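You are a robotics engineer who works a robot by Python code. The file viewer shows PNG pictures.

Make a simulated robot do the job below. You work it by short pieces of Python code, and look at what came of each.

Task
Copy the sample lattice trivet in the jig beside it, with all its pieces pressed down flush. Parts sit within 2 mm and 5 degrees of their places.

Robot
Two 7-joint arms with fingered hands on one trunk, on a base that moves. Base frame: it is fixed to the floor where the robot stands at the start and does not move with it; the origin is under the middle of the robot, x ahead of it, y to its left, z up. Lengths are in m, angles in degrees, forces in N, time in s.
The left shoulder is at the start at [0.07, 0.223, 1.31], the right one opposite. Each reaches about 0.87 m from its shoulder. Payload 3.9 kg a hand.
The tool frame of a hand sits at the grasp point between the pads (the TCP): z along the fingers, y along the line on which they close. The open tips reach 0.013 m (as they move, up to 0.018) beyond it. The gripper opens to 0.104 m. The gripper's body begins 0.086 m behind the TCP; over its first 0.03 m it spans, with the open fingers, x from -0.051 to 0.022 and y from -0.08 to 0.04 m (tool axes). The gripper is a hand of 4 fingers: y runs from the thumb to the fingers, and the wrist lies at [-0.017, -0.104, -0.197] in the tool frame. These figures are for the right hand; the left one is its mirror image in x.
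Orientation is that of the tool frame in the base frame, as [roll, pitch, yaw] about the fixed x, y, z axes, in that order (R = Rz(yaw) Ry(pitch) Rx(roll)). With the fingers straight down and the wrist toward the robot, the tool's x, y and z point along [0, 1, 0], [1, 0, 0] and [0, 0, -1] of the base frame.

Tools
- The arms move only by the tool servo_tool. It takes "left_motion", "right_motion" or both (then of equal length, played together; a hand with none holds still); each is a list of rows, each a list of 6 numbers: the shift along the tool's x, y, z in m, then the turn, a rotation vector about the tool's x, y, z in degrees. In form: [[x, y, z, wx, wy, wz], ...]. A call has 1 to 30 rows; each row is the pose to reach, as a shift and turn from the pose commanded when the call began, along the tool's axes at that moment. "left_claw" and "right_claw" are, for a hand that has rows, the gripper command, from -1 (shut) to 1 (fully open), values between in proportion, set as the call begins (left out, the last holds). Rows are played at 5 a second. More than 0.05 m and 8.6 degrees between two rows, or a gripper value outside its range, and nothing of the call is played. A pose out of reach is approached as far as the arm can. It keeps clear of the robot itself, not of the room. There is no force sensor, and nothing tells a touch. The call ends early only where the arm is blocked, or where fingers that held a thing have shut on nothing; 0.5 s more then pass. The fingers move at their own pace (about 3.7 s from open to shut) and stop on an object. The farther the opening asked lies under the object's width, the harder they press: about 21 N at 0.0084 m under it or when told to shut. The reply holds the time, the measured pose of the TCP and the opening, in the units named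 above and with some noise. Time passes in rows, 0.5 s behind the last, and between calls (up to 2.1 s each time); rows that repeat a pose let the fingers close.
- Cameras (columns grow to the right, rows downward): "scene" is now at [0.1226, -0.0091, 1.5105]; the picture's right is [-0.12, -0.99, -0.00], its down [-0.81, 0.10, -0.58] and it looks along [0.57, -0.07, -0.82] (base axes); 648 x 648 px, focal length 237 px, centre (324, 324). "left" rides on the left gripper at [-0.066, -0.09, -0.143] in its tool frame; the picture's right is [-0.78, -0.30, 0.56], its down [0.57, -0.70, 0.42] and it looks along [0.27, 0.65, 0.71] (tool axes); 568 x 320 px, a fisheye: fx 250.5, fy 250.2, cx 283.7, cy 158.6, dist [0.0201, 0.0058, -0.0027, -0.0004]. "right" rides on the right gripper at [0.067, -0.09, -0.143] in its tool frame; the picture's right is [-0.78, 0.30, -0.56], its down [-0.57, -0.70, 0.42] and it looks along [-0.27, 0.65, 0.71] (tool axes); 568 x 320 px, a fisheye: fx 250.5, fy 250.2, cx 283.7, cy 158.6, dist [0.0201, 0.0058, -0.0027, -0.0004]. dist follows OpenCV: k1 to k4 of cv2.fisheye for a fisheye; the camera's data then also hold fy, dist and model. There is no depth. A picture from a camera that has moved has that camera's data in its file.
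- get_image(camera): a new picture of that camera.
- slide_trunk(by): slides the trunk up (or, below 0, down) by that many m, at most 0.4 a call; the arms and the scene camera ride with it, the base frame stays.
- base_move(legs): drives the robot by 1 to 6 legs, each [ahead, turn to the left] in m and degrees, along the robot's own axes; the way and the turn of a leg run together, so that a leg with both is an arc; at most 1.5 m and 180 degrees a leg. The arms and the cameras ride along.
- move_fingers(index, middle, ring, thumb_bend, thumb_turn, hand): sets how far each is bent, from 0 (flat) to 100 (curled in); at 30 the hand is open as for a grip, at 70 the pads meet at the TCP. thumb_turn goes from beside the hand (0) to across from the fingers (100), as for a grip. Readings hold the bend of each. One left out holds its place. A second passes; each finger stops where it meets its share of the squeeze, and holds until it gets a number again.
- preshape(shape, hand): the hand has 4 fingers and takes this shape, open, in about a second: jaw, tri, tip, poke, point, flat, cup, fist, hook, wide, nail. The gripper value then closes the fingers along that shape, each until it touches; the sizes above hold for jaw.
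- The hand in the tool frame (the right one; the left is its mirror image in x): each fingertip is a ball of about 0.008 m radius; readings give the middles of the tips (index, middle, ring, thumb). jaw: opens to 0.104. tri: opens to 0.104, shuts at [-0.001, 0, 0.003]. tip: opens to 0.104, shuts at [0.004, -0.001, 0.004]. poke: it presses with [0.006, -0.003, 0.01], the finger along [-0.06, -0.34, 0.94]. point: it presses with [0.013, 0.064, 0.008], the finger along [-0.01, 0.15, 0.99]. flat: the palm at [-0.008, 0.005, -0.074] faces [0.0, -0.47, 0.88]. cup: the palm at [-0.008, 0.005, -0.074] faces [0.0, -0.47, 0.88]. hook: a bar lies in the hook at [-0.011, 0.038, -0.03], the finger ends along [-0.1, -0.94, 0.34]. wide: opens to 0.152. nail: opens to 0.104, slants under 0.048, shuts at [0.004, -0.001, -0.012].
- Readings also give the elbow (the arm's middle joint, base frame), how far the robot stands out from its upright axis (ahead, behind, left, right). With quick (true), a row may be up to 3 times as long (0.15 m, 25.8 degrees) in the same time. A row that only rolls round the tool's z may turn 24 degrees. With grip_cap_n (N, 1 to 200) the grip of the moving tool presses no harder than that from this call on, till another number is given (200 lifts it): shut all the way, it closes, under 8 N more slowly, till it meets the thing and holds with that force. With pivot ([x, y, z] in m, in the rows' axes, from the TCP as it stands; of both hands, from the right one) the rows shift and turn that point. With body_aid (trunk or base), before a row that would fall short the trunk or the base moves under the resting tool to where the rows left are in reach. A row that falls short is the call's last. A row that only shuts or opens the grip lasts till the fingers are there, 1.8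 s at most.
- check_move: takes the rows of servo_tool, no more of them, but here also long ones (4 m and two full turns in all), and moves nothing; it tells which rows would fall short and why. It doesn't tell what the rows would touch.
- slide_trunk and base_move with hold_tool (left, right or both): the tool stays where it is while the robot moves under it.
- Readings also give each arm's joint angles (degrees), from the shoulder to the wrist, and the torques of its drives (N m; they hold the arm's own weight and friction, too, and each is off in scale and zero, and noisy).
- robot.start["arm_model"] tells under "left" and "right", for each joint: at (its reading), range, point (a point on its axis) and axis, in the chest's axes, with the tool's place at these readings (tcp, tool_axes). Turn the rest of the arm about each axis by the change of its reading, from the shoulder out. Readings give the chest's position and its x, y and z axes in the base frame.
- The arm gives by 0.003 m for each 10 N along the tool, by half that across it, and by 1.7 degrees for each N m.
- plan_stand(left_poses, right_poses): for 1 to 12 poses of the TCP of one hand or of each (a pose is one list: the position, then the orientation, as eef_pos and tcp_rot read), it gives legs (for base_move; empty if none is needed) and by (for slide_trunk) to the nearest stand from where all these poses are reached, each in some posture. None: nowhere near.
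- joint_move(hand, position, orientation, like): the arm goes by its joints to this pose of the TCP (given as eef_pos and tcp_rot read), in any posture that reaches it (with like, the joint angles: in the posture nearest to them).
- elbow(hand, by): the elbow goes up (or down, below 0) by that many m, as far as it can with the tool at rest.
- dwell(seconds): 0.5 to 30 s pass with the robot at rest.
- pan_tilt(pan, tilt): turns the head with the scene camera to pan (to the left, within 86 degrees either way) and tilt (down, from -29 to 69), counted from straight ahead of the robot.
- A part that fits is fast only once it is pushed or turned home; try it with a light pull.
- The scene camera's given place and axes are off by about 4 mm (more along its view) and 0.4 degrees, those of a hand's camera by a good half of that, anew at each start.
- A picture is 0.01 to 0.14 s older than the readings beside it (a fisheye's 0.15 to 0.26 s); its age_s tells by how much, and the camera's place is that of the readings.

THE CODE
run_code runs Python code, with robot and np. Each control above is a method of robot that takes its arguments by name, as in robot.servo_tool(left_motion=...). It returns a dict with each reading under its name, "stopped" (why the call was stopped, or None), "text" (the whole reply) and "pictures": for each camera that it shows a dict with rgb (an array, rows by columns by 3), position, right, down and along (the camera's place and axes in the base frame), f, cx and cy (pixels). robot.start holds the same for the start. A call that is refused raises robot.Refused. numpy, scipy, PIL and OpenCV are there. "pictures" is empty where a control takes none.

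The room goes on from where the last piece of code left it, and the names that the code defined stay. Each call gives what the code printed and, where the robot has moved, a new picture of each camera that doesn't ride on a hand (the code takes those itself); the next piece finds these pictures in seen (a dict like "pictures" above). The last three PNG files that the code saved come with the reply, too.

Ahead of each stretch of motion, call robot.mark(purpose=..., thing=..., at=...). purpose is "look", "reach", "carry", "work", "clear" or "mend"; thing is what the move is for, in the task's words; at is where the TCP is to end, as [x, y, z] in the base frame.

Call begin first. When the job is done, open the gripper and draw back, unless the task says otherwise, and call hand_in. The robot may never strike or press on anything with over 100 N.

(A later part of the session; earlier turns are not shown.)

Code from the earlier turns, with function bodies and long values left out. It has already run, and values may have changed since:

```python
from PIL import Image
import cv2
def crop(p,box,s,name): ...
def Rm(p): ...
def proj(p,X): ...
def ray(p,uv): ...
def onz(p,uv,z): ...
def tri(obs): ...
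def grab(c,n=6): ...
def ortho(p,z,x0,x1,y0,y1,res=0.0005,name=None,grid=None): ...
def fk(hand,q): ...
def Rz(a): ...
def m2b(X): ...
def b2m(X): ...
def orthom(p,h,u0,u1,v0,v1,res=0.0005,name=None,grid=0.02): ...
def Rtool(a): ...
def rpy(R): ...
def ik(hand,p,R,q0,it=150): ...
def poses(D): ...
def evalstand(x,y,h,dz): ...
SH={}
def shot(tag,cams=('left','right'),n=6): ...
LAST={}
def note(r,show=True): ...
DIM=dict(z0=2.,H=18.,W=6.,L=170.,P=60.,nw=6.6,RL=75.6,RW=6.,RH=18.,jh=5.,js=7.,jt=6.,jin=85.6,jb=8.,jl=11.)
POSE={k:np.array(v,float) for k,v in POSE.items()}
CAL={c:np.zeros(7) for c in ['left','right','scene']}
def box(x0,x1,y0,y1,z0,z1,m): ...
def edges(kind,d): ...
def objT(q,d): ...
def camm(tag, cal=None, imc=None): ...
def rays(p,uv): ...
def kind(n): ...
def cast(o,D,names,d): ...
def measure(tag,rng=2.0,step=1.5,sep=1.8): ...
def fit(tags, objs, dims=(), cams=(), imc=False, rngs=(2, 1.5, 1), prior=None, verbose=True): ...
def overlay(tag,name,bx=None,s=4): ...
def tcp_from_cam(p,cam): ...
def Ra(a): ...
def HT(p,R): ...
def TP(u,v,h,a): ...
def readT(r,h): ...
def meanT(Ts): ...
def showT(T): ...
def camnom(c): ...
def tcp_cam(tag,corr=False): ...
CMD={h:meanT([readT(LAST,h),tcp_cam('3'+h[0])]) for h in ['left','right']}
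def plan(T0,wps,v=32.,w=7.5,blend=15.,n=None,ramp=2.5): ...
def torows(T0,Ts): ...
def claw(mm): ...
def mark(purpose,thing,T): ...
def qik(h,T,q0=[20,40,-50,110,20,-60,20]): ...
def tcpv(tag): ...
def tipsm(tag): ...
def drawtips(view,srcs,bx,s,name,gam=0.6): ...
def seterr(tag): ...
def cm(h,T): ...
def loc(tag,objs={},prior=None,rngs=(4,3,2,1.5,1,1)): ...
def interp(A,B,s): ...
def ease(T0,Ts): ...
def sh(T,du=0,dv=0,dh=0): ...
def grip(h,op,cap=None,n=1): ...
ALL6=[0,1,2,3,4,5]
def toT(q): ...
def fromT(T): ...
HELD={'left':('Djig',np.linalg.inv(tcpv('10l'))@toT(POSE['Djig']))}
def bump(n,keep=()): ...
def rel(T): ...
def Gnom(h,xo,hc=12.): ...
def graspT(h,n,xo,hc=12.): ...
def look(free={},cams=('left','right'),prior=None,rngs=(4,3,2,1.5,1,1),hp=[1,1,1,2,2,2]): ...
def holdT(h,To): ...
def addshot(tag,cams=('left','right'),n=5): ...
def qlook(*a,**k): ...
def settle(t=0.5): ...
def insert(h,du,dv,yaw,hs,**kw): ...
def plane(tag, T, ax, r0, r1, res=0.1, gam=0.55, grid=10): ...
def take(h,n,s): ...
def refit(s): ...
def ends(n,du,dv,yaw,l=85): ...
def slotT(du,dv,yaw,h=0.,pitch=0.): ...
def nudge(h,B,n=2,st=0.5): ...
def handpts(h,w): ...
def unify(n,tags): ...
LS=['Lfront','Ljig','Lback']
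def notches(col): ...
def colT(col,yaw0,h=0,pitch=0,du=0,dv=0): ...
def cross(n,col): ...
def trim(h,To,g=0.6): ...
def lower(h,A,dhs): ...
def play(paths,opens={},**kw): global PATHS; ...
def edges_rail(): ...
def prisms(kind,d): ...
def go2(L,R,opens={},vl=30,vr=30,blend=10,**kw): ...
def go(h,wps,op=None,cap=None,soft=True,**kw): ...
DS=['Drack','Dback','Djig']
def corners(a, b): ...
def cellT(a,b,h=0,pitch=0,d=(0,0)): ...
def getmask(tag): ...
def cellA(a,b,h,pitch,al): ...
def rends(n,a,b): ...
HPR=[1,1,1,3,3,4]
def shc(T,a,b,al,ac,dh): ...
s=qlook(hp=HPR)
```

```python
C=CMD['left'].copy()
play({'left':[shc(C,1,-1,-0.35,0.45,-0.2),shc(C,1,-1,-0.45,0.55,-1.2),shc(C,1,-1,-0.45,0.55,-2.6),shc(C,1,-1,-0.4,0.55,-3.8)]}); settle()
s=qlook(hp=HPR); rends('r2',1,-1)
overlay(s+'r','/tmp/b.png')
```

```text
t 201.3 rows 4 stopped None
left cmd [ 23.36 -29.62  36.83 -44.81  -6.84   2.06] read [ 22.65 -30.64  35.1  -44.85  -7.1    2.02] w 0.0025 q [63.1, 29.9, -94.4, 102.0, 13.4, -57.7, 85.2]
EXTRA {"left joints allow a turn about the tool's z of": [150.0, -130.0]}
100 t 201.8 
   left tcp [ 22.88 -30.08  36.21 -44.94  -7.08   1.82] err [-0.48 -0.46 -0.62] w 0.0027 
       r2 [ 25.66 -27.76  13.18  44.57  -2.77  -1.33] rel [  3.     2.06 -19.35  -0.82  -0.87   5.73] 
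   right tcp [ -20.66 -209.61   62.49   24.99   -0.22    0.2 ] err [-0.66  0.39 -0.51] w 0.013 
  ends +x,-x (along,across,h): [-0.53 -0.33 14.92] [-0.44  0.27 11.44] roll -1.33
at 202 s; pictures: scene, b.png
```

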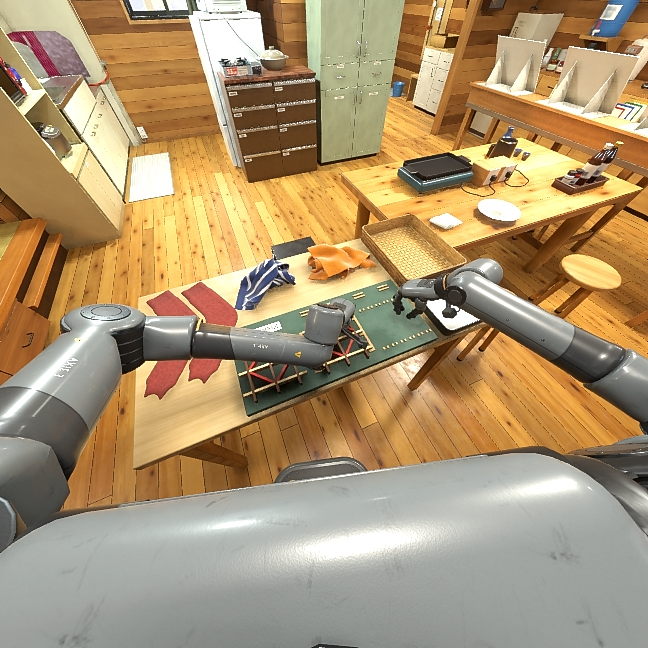

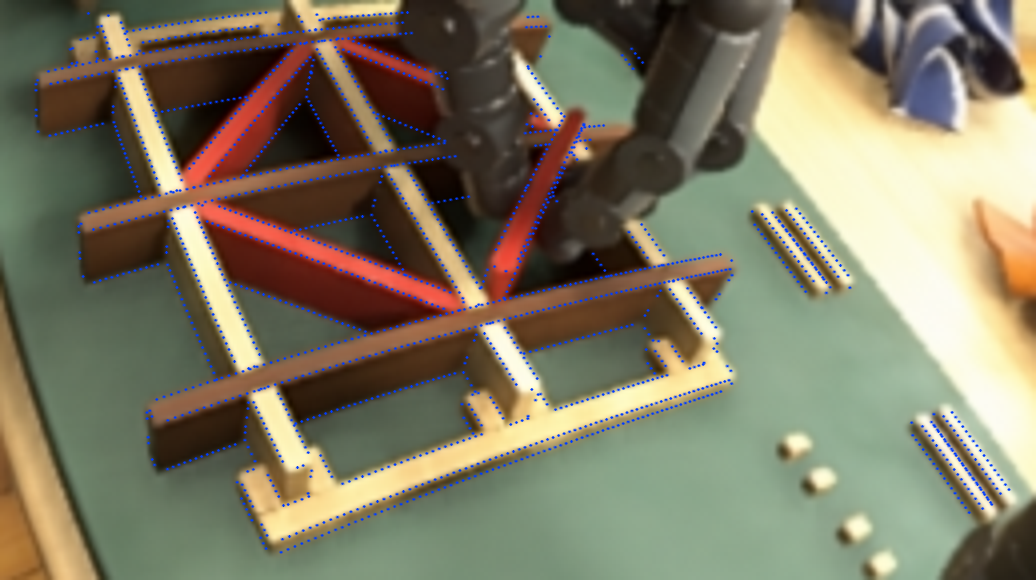

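```python
B=holdT('left',cellA(1,-1,6.5,-0.3,0))
mark('work','last red diagonal piece',B)
nudge('left',B,4)
s=qlook(hp=HPR); rends('r2',1,-1)
overlay(s+'r','/tmp/b.png')
```

```text
t 202.9 rows 4 stopped None
left cmd [ 24.62 -29.    30.29 -44.02  -5.48  -0.41] read [ 23.72 -28.76  29.8  -44.18  -5.4   -0.2 ] w 0.0031 q [62.7, 30.2, -93.7, 101.1, 15.8, -55.7, 84.7]
EXTRA {"left joints allow a turn about the tool's z of": [140.0, -120.0]}
101 t 203.4 
   left tcp [ 24.56 -29.29  30.28 -44.21  -5.38  -0.24] err [-0.05 -0.28 -0.01] w 0.0031 
       r2 [ 26.41 -27.37   7.3   46.38  -0.75  -0.07] rel [  2.74   1.82 -19.21   0.51  -1.04   5.31] 
   right tcp [ -20.68 -209.7    62.43   24.99   -0.22    0.21] err [-0.68  0.3  -0.57] w 0.013 
  ends +x,-x (along,across,h): [0.3  0.55 7.77] [ 0.33 -1.11  6.83] roll -0.07
at 203 s; pictures: scene, b.png
```

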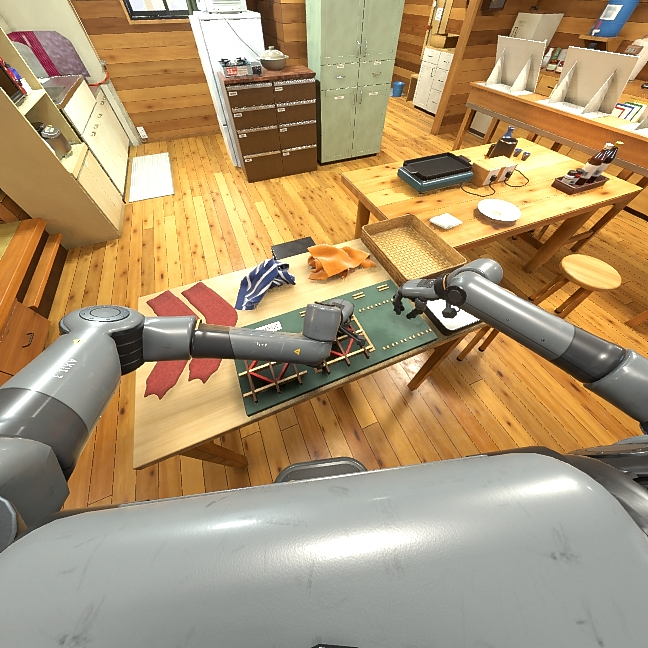

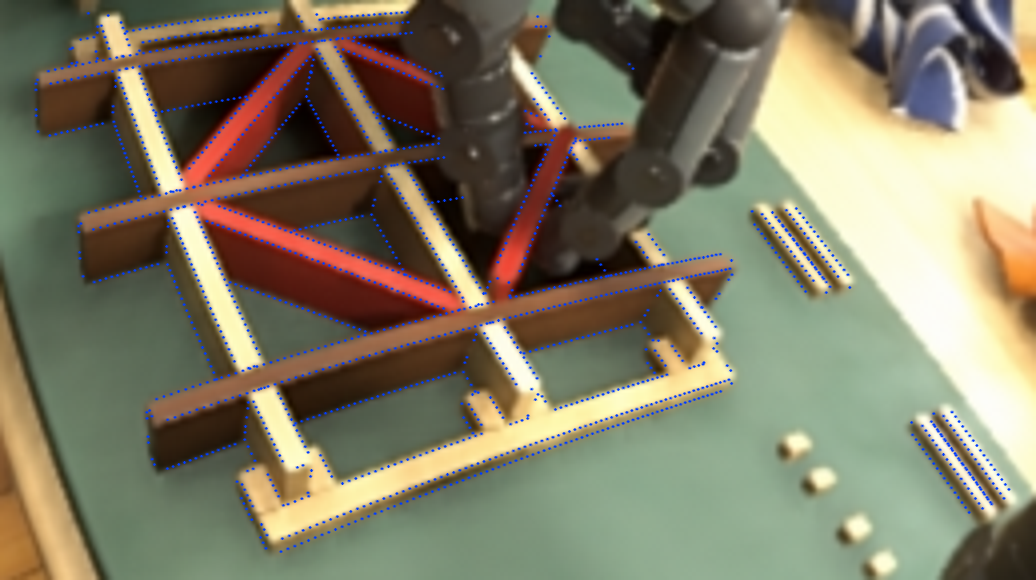

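```python
C=CMD['left'].copy()
mark('clear','last red diagonal piece',sh(C,0,0,24))
grip('left',14); HELD.pop('left'); bump('r2'); POSE['r2']=fromT(cellT(1,-1))
play({'left':[sh(C,0,0,d) for d in (3,9,16,22,24)]}); settle()
s=qlook(free={'r2':ALL6},hp=HPR); rends('r2',1,-1)
overlay(s+'l','/tmp/a.png'); overlay(s+'r','/tmp/b.png')
```

```text
t 204.9 rows 1 stopped None
left cmd [ 24.62 -29.    30.29 -44.02  -5.48  -0.41] read [ 23.62 -28.73  29.7  -44.18  -5.4   -0.2 ] w 0.0139 q [62.7, 30.2, -93.7, 101.1, 15.8, -55.7, 84.7]
EXTRA {"left joints allow a turn about the tool's z of": [140.0, -120.0]}
[65.0, 65.0, 95.0, 65.0, 100.0] [ -8.2  13.9   3.5  11.3  14.4   3.8   0.7 -14.9   2.9]
t 206.3 rows 5 stopped None
left cmd [ 24.62 -29.    54.29 -44.02  -5.48  -0.41] read [ 24.61 -31.41  54.3  -44.19  -5.4   -0.1 ] w 0.0139 q [65.3, 31.7, -92.9, 104.4, 18.8, -57.5, 84.3]
EXTRA {"left joints allow a turn about the tool's z of": [150.0, -120.0]}
102 t 206.8 
   left tcp [ 24.76 -29.73  53.75 -44.28  -5.43  -0.33] err [ 0.14 -0.72 -0.55] w 0.0139 
   right tcp [ -20.81 -209.7    62.62   24.95   -0.2     0.19] err [-0.81  0.3  -0.38] w 0.013 
   r2 [ 25.94 -27.18   0.53  44.42   0.61  -1.23] 
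  ends +x,-x (along,across,h): [ 0.12 -0.21  0.15] [0.13 0.58 0.91] roll -1.23
at 207 s; pictures: scene, a.png, b.png
```

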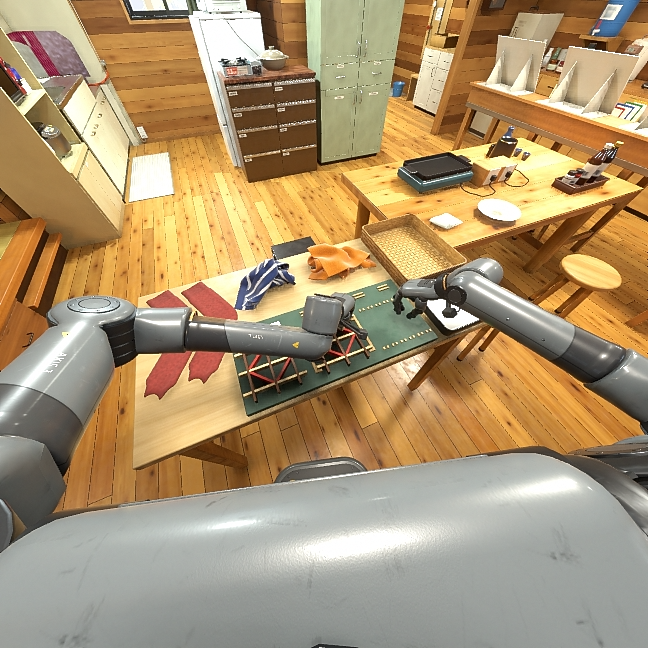

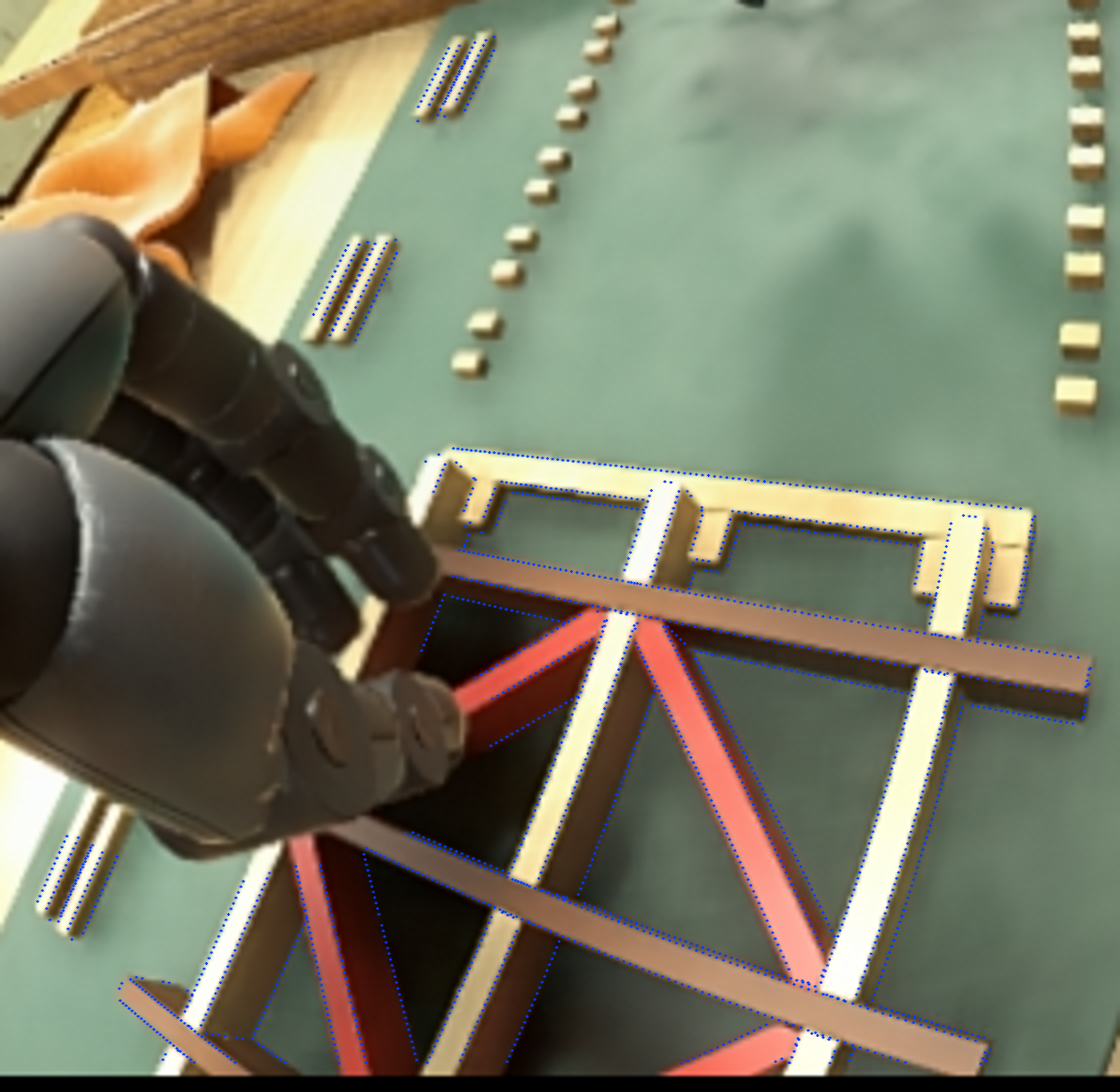

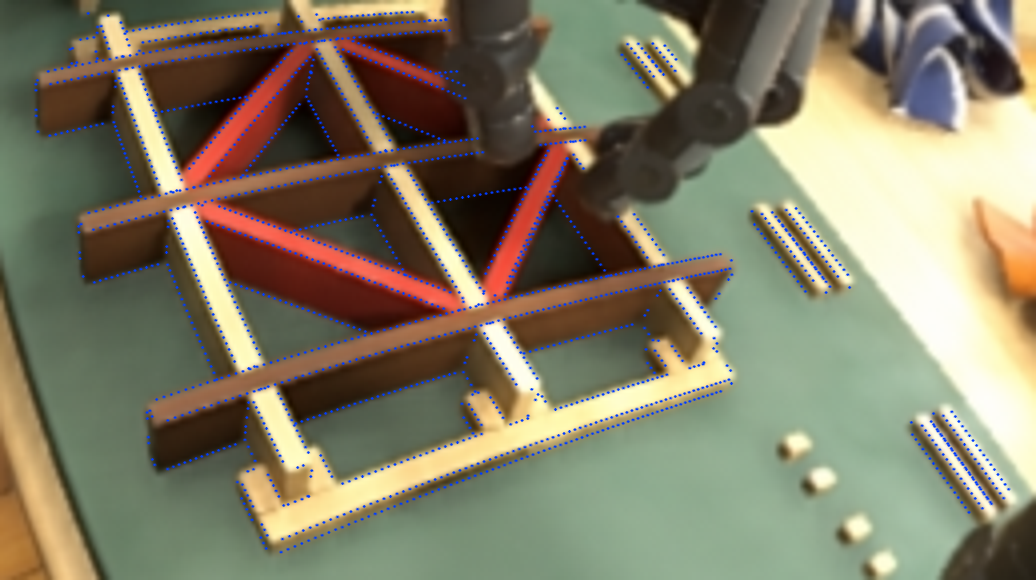

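```python
import copy
P_save=copy.deepcopy(POSE)
RS=['r1','r2','r3','r4']
s=qlook(free={n:ALL6 for n in list(DS)+RS},prior={n:[1,1,2,1,2,1] for n in list(DS)+RS},hp=HPR)
for n,c in {'r1':(-1,1),'r2':(1,-1),'r3':(1,1),'r4':(-1,-1)}.items(): rends(n,*c)
for n in LS: print(n,np.round(POSE[n],2))
print(SH[s+'r'].keys())
```

```text
103 t 206.8 
   left tcp [ 24.76 -29.81  53.81 -44.21  -5.36  -0.3 ] err [ 0.15 -0.81 -0.48] w 0.0139 
   right tcp [ -20.57 -209.73   62.26   25.01   -0.26    0.23] err [-0.57  0.27 -0.74] w 0.013 
   Drack [ -4.32 -57.61   0.07 180.14  -0.14  -0.24] 
   Dback [-4.08  2.35  0.32  0.04 -0.14  0.26] 
   Djig [-4.36 62.6   0.03  0.    0.04  0.23] 
   r1 [-34.52  32.55   0.36  44.91   0.24  -0.01] 
   r2 [ 25.95 -27.19   0.62  44.47   0.63  -1.23] 
   r3 [ 25.45  33.1    0.13 134.67   0.3    0.  ] 
   r4 [-33.88 -27.52  -0.06 134.71   0.06   0.01] 
  ends +x,-x (along,across,h): [-0.25  0.3   0.21] [-0.25  0.64  0.51] roll -0.01
  ends +x,-x (along,across,h): [ 0.31 -0.03  0.23] [0.32 0.78 1.02] roll -1.23
  ends +x,-x (along,across,h): [ 0.79 -0.26 -0.05] [ 0.79 -0.03  0.32] roll 0.0
  ends +x,-x (along,across,h): [ 0.1  -0.42 -0.1 ] [ 0.1   0.05 -0.03] roll 0.01
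Lfront [-63.98   2.9    0.    90.04   0.     0.  ]
Ljig [-3.97  2.81  0.   90.07  0.    0.  ]
Lback [55.86  2.49  0.   90.08  0.    0.  ]
dict_keys(['position', 'right', 'down', 'along', 'f', 'cx', 'cy', 'fy', 'dist', 'model', 'age_s', 'rgb', 'cam', 'cmd', 'read', 'tips', 'hm', '_R', '_p', '_g', '_c'])
at 207 s; pictures: none, as the robot has not moved
```

```python
def avg(cam,n=8):
    return np.mean([robot.get_image(camera=cam)['pictures'][cam]['rgb'].astype(np.float32) for _ in range(n)],0)
AL=avg('left'); AR=avg('right')
def big(A,bx,s,name):
    im=Image.fromarray(np.clip(A,0,255).astype(np.uint8)).crop(bx); im=im.resize((im.width*s,im.height*s),Image.LANCZOS); im.save(name)
M=measure(s+'r',1.5); print(M['vis'].min(0),M['vis'].max(0))
big(AR,(0,0,568,320),2,'/tmp/c.png')
lo=M['vis'].min(0).astype(int)
big(AR,(max(lo[0]-5,0),0,lo[0]+190,145),7,'/tmp/b.png')
big(AL,(0,0,568,320),3,'/tmp/a.png')
```

```text
[65.38574572  2.55823632] [308.76846861 137.37733511]
at 207 s; pictures: c.png, b.png, a.png
```

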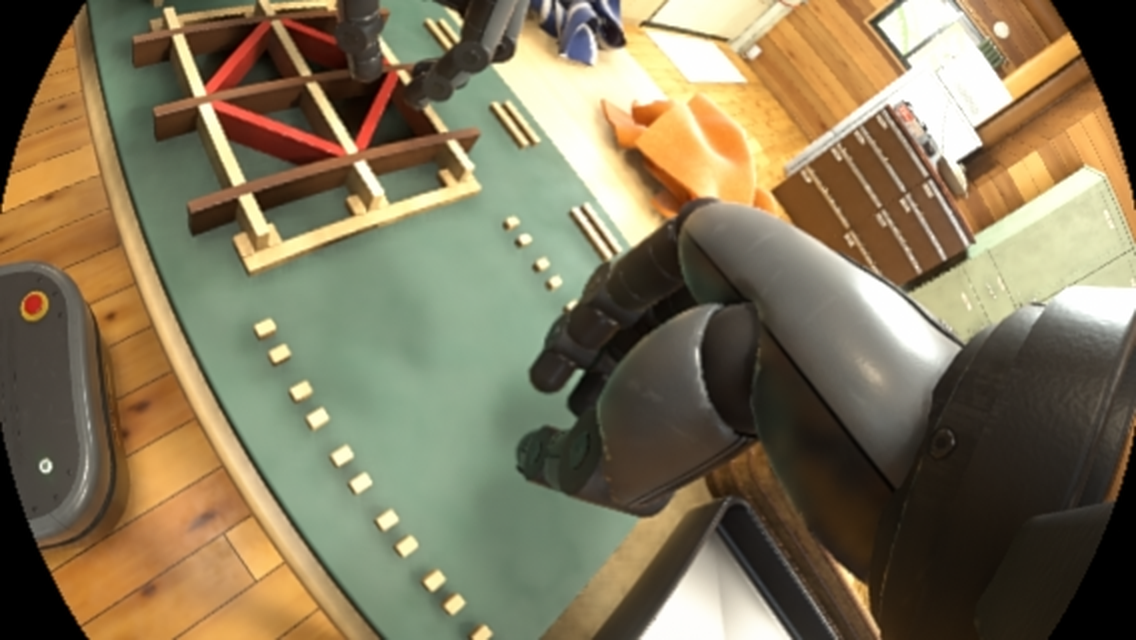

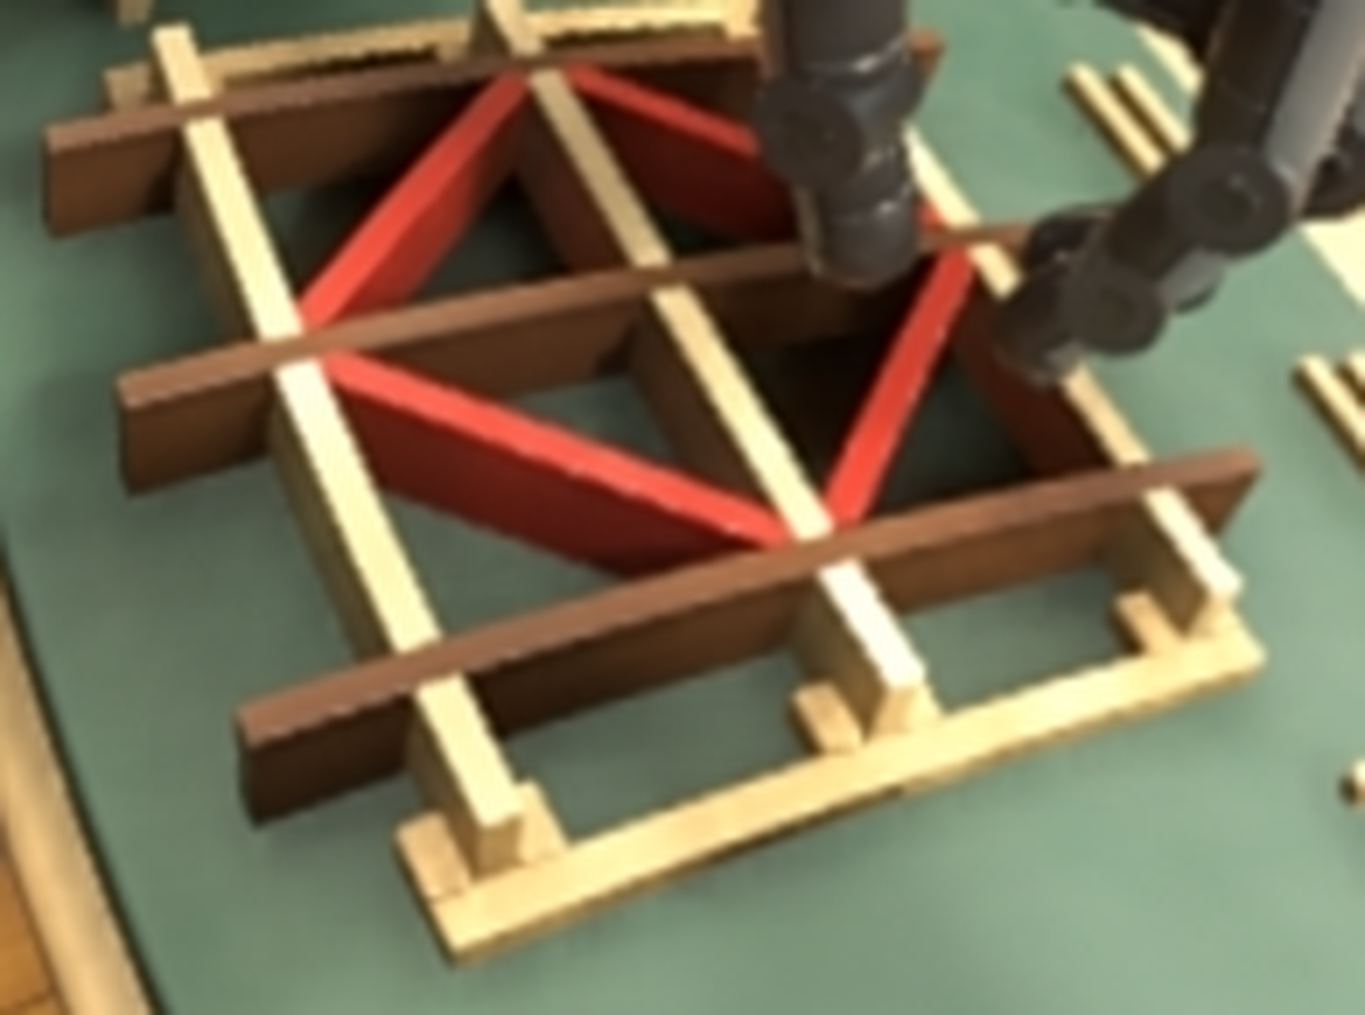

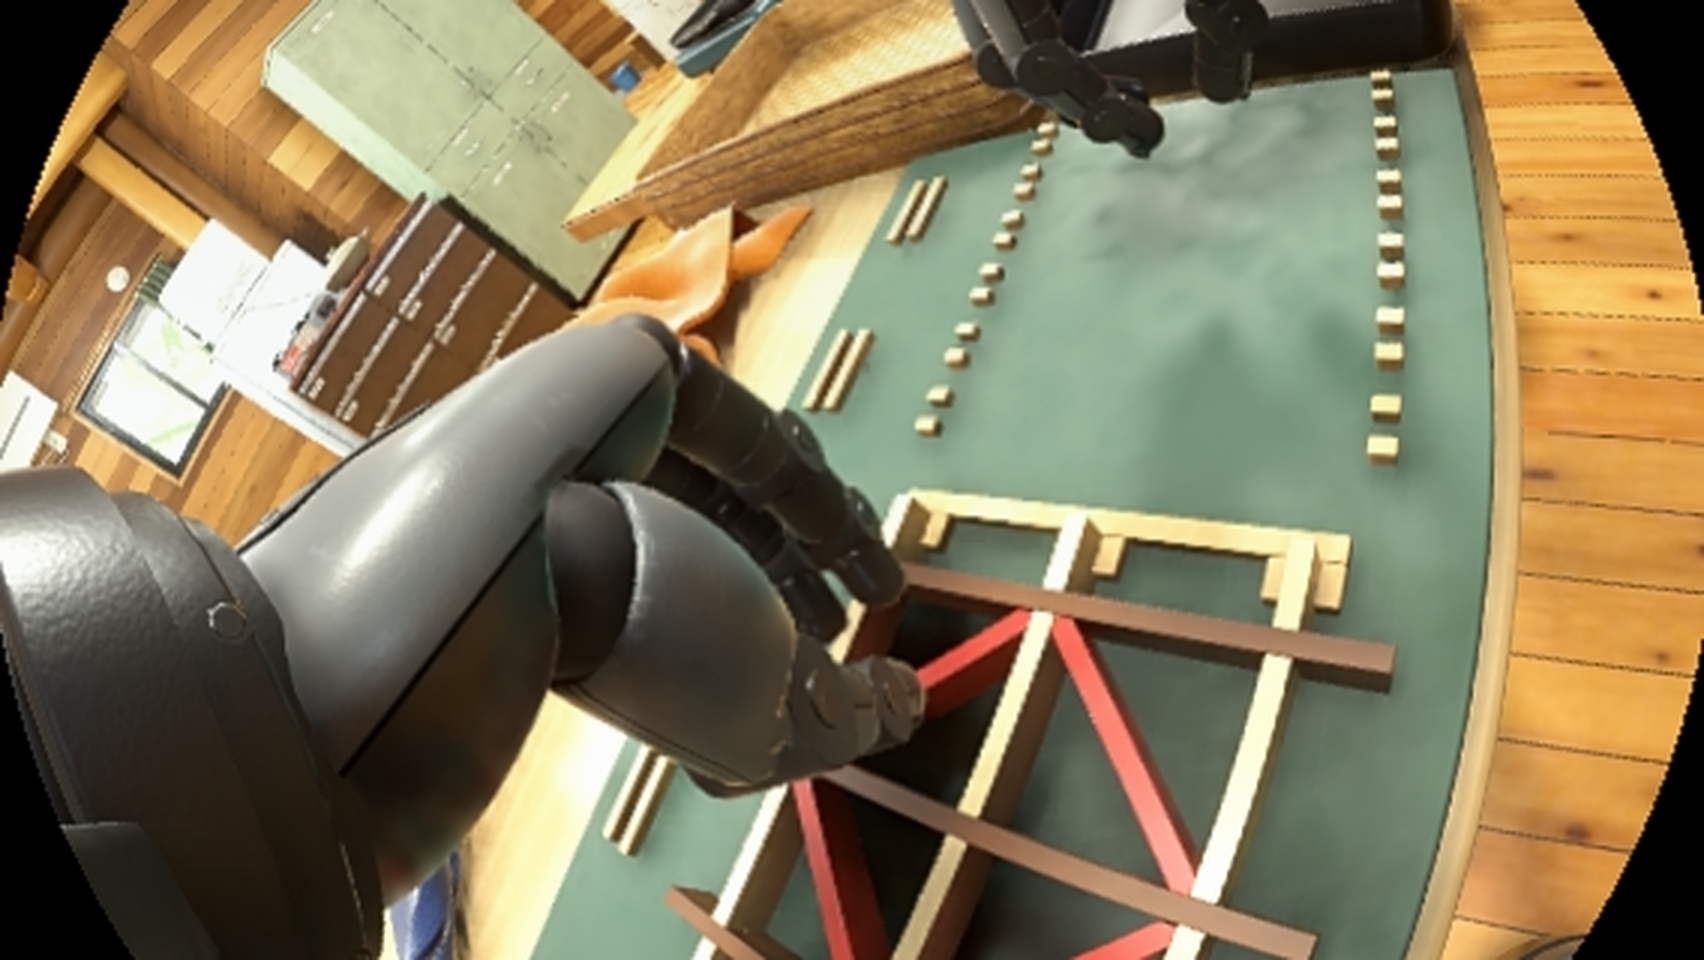

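```python
mark('reach','red diagonal pieces, to press them flush',TP(26,-27,40,-44))
r=robot.preshape(shape='poke',hand='left')
print(r['text'][:1500])
```

```text
time_s: 208.4
left_eef_pos: [0.6723, -0.1102, 0.8461]
left_tcp_rot: [174.6, 0.1, 62.0]
left_grip_width: 0.0
left_shape: poke
left_bend: [73.0, 90.0, 92.0, 100.0, 85.0]
left_fingertips: [[-0.0061, -0.0072, -0.0002], [0.0106, -0.0029, -0.0404], [0.0303, -0.0069, -0.0489], [-0.0178, 0.0016, -0.0331]]
left_joint angles: [65.3, 31.7, -92.9, 104.3, 18.7, -57.5, 84.3]
left_joint torques: [14.23, 2.25, 8.89, 3.24, -1.09, 0.12, -0.02]
left_elbow: [0.5112, 0.2925, 1.1166]
right_eef_pos: [0.6803, -0.2944, 0.855]
right_tcp_rot: [179.6, -0.1, 131.4]
right_grip_width: 0.013
right_shape: tri
right_bend: [65.0, 65.0, 95.0, 65.0, 100.0]
right_fingertips: [[0.0081, 0.0152, 0.0038], [-0.0104, 0.0149, 0.004], [-0.0297, -0.0071, -0.0537], [0.0005, -0.0164, 0.0028]]
right_joint angles: [6.6, 68.1, -22.3, 114.6, 70.7, -49.0, -11.1]
right_joint torques: [8.8, 10.28, 8.25, 3.32, -0.65, 0.66, 0.05]
right_elbow: [0.2796, -0.4852, 1.0959]
trunk travel left (down, up): [-0.662, 0.278]
robot x, y, heading: [0.1576, -0.002, 0.1]
stands out: [0.579, 0.235, 0.362, 0.563]
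chest position: [0.1585, -0.0005, 1.2094]
chest axes: [[1.0, -0.0022, -0.0001], [0.0022, 1.0, 0.0001], [0.0001, -0.0001, 1.0]]
head pan, tilt: [-7.1, 54.8]
at 208 s; pictures: scene
```

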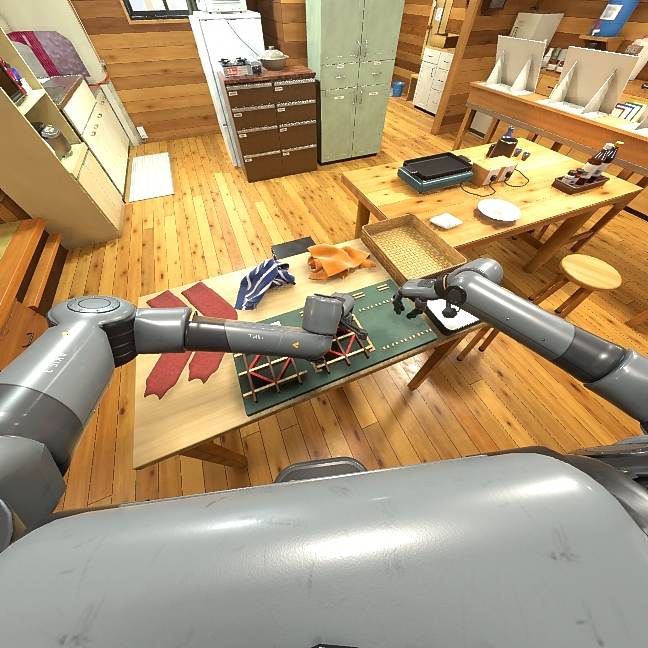

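```python
note(r,False)
s=qlook(hp=HPR)
print(SH[s+'l']['tips'])
T=tcpv(s+'l'); 
tip=np.array(SH[s+'l']['tips']['left'] if isinstance(SH[s+'l']['tips'],dict) else SH[s+'l']['tips'])[0]
tip=tip*1e3 if np.abs(tip).max()<1 else tip
P=(T@np.r_[tip,1])[:3]; print(tip,P)
def showpt(tag,P,name,R=8,half=45,sc=9):
    c=proj(camm(tag),P[None])[0]; bx=(int(c[0]-half),int(c[1]-half),int(c[0]+half),int(c[1]+half))
    im=np.array(crop(SH[tag],bx,sc,name)); im=(255*(im/255.)**0.6).astype(np.uint8)
    d=np.random.randn(4000,3); d/=np.linalg.norm(d,axis=1)[:,None]
    uv=(proj(camm(tag),P+R*d)+0.5-bx[:2])*sc
    hull=cv2.convexHull(uv.astype(np.int32)); cv2.polylines(im,[hull],True,(0,255,0),1,cv2.LINE_AA)
    Image.fromarray(im).save(name)
showpt(s+'l',P,'/tmp/a.png'); showpt(s+'r',P,'/tmp/b.png')
```

```text
104 t 208.4 
   left tcp [ 24.58 -29.85  53.6  -44.23  -5.35  -0.27] err [-0.03 -0.85 -0.69] w 0.0 
   right tcp [ -20.55 -209.75   62.24   25.02   -0.26    0.24] err [-0.55  0.25 -0.76] w 0.013 
[[ -6.1  -7.2  -0.2]
 [ 10.6  -2.9 -40.4]
 [ 30.3  -6.9 -48.9]
 [-17.8   1.6 -33.1]]
[-6.1 -7.2 -0.2] [ 15.17529523 -29.20446845  53.16091706]
at 208 s; pictures: a.png, b.png
```

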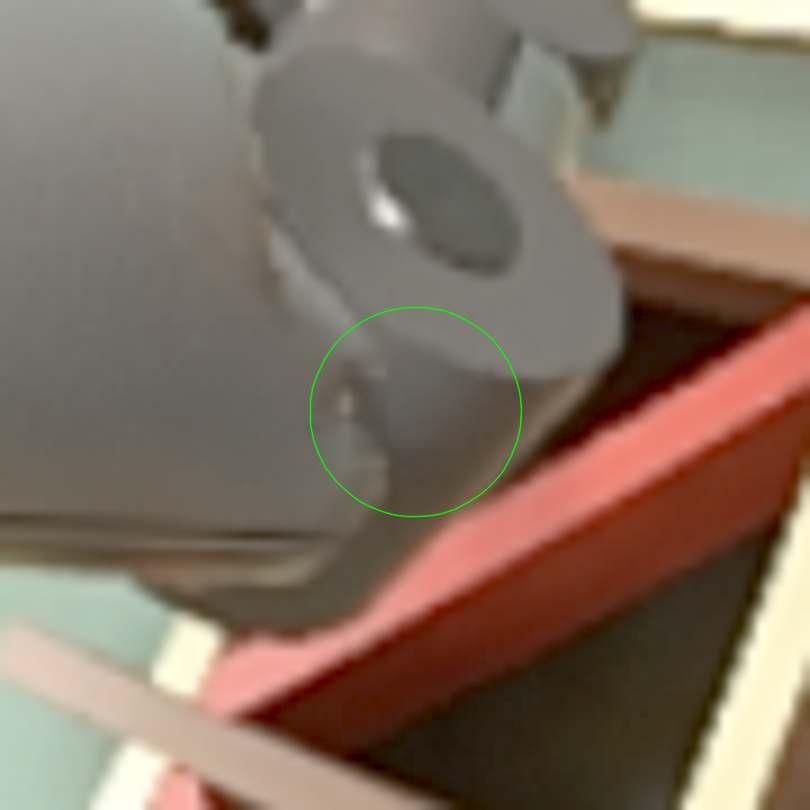

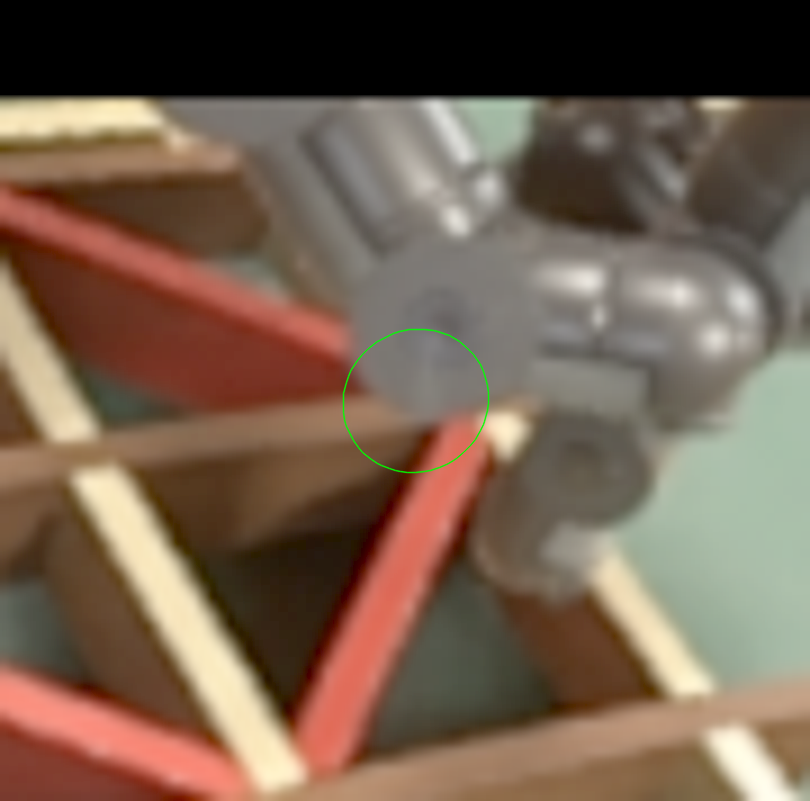

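```python
PT=np.array([-6,-4.,1.])
def pokeT(u,v,h,a=-44):
    R=Ra(a); return cm('left',HT(np.array([u,v,h+8])-R@PT,R))
TOP=DIM['z0']+18 if 'z0' in DIM else 21.7
print(TOP)
B=pokeT(26,-27.2,TOP+10)
go('left',[B]); settle()
s=qlook(hp=HPR); tip=SH[s+'l']['tips'][0]; P=(tcpv(s+'l')@np.r_[tip,1])[:3]; print(SH[s+'l']['tips'],P,LAST['left_bend'])
showpt(s+'l',P,'/tmp/a.png'); showpt(s+'r',P,'/tmp/b.png')
```

```text
21.678058887131613
t 209.7 rows 4 stopped None
left cmd [ 33.08 -24.82  41.37 -43.8   -0.12  -0.14] read [ 30.24 -25.66  40.7  -43.8   -0.4   -0.2 ] w 0.0 q [66.6, 30.9, -92.6, 101.5, 26.6, -56.5, 80.2]
EXTRA {"left joints allow a turn about the tool's z of": [40.0, -120.0]}
105 t 210.2 
   left tcp [ 33.39 -24.56  41.13 -43.8   -0.43  -0.37] err [ 0.31  0.26 -0.24] w 0.0 
   right tcp [ -20.53 -209.67   62.26   25.02   -0.26    0.24] err [-0.53  0.33 -0.74] w 0.013 
[[ -6.6   1.2   3.9]
 [ 11.   -4.1 -45.2]
 [ 29.4  -6.7 -54. ]
 [ -9.   -4.6 -39.9]] [ 29.6880302  -30.19274765  37.28423856] [70.0, 93.0, 95.0, 100.0, 98.0]
at 210 s; pictures: scene, a.png, b.png
```

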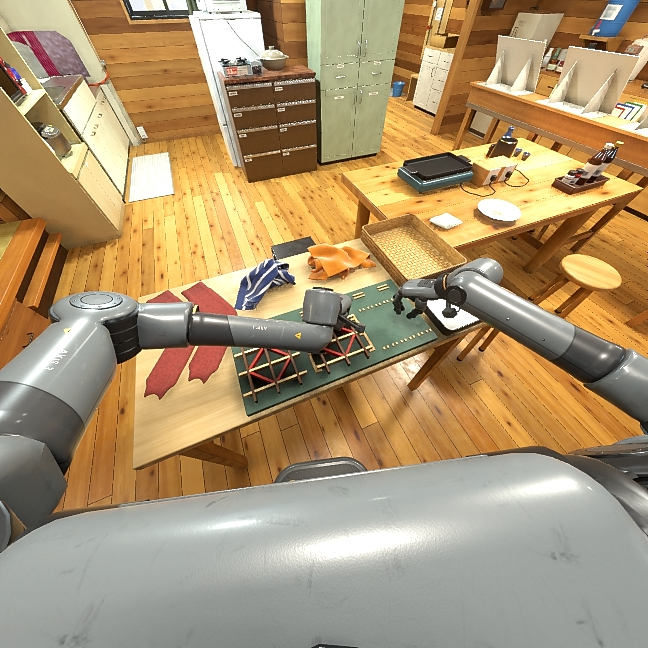

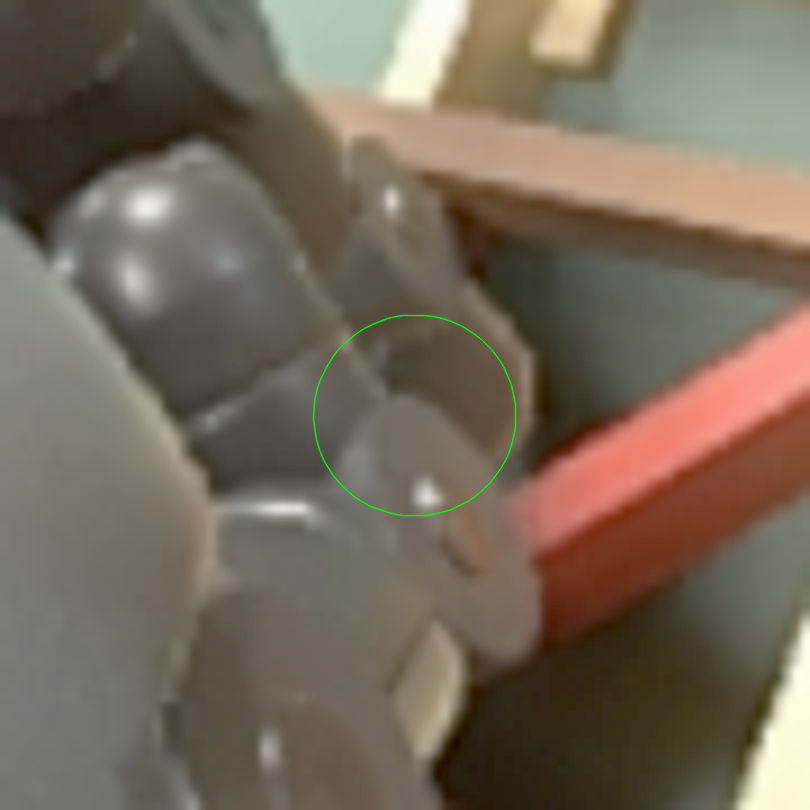

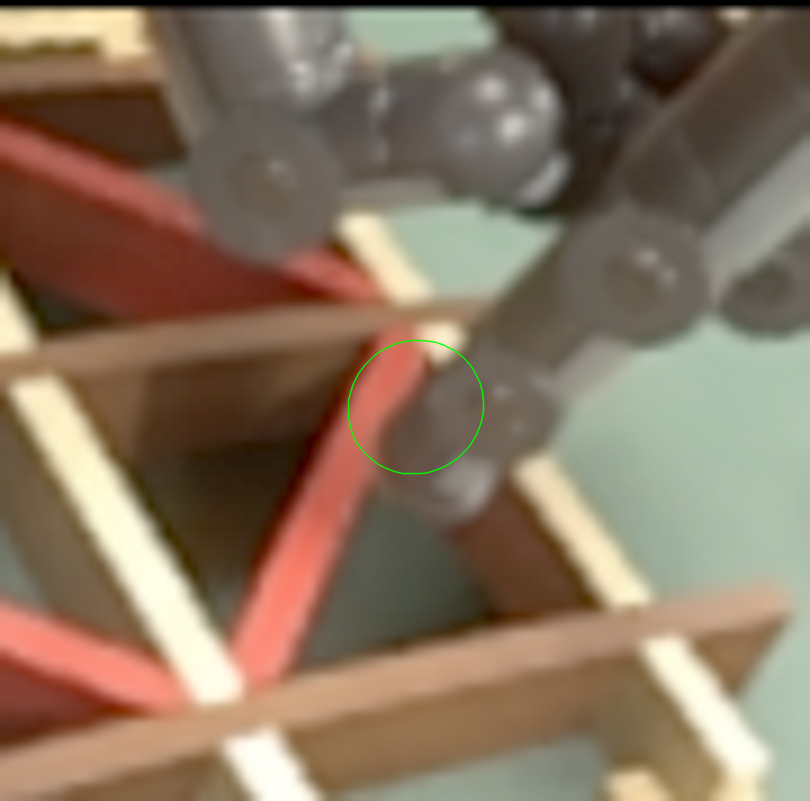

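```python
from scipy.optimize import least_squares
def px(tag,P,xy,half=45,sc=9):
    c=proj(camm(tag),P[None])[0]; return np.array([int(c[0]-half),int(c[1]-half)])+np.array(xy)/sc-0.5
ul=px(s+'l',P,(436,378)); ur=px(s+'r',P,(443,452))
q=least_squares(lambda X:np.r_[proj(camm(s+'l'),X[None])[0]-ul,proj(camm(s+'r'),X[None])[0]-ur],P)
print(q.x,q.fun,(np.linalg.inv(tcpv(s+'l'))@np.r_[q.x,1])[:3]); print(CAL)
showpt(s+'l',q.x,'/tmp/a.png'); showpt(s+'r',q.x,'/tmp/b.png')
```

```text
[ 32.61604431 -34.28061135  32.88344155] [-0.28155096 -0.15862389 -0.42460309  0.19345804] [-7.49527338  6.10978651  8.34335374]
{'left': array([ 2.67368341, -1.68165088,  3.20283015, -0.00271488, -0.20088798, -0.08785406,  0.105376  ]), 'right': array([ 1.40278208,  0.34197034,  1.60216459, -0.24555794, -0.05421167, -0.10211956,  0.21246397]), 'scene': array([0., 0., 0., 0., 0., 0., 0.])}
at 210 s; pictures: a.png, b.png
```

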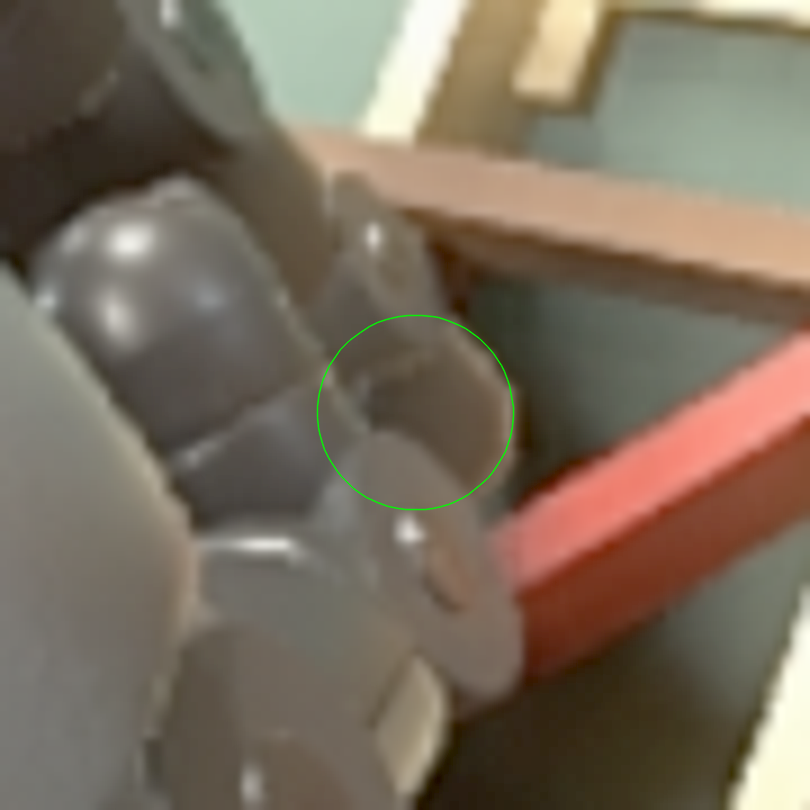

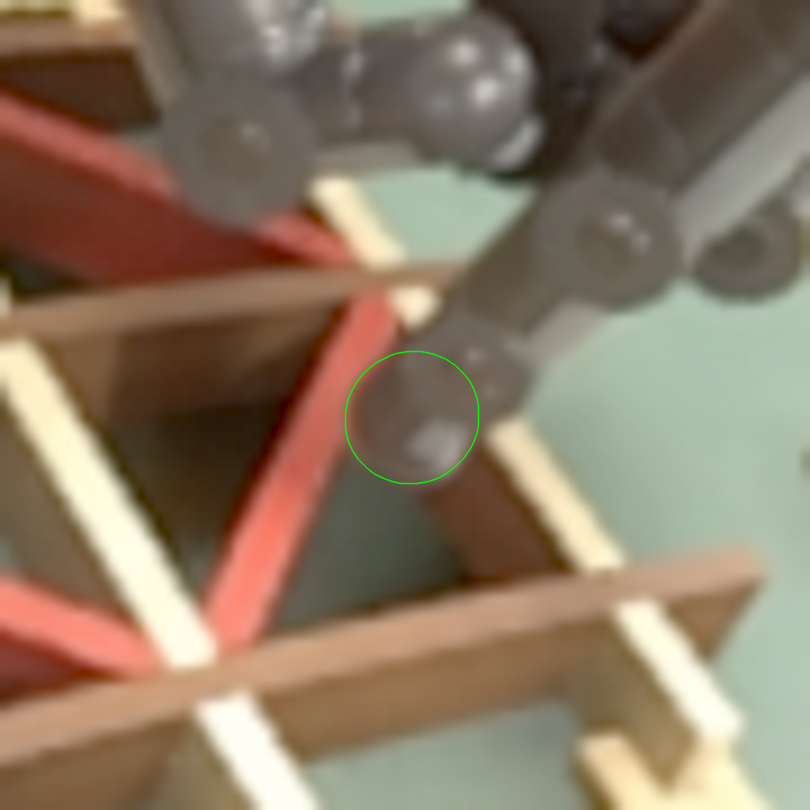

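```python
PT=np.array([-7,4.8,7.7])
def onr(n,al=0): return (toT(POSE[n])@[al,0,18,1])[:2]
u,v=onr('r2',-6)
mark('work','red diagonal piece, far right',pokeT(u,v,TOP-3))
C=CMD['left'].copy(); H=pokeT(u,v,TOP+4)
play({'left':[sh(interp(C,H,0.55),0,0,1),H]+[pokeT(u,v,TOP+d) for d in (1.5,-1,-3)]}); settle()
s=qlook(free={'r2':ALL6},prior={'r2':[1,1,2,1,2,1]},hp=HPR); rends('r2',1,-1)
tip=SH[s+'l']['tips'][0]; P=(tcpv(s+'l')@np.r_[tip+[-.9,4.9,4.4],1])[:3]; print(tip,P,(u,v),LAST['left_bend'],LAST['left_joint torques'])
showpt(s+'l',P,'/tmp/a.png'); showpt(s+'r',P,'/tmp/b.png')
```

```text
t 211.7 rows 5 stopped None
left cmd [ 22.64 -22.86  34.61 -44.     0.3    0.24] read [ 21.71 -23.49  35.6  -43.8    0.1    0.  ] w 0.0 q [65.8, 30.2, -93.0, 101.9, 25.9, -57.7, 80.8]
EXTRA {"left joints allow a turn about the tool's z of": [40.0, -120.0]}
106 t 212.3 
   left tcp [ 22.29 -23.52  35.46 -43.82   0.19  -0.09] err [-0.35 -0.66  0.85] w 0.0 
   right tcp [ -20.64 -209.61   62.33   25.02   -0.26    0.24] err [-0.64  0.39 -0.67] w 0.013 
   r2 [ 25.96 -27.2    0.47  44.54   0.67  -1.19] 
  ends +x,-x (along,across,h): [ 0.31 -0.01  0.06] [0.32 0.7  0.89] roll -1.19
[-6.9 -1.1  3.2] [ 19.6072645  -31.77120241  27.86139001] (np.float64(21.535947369644575), np.float64(-30.97306457215891)) [71.0, 93.0, 95.0, 100.0, 100.0] [13.28, 1.77, 7.45, 2.97, -0.79, 0.11, -0.04]
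at 212 s; pictures: scene, a.png, b.png
```

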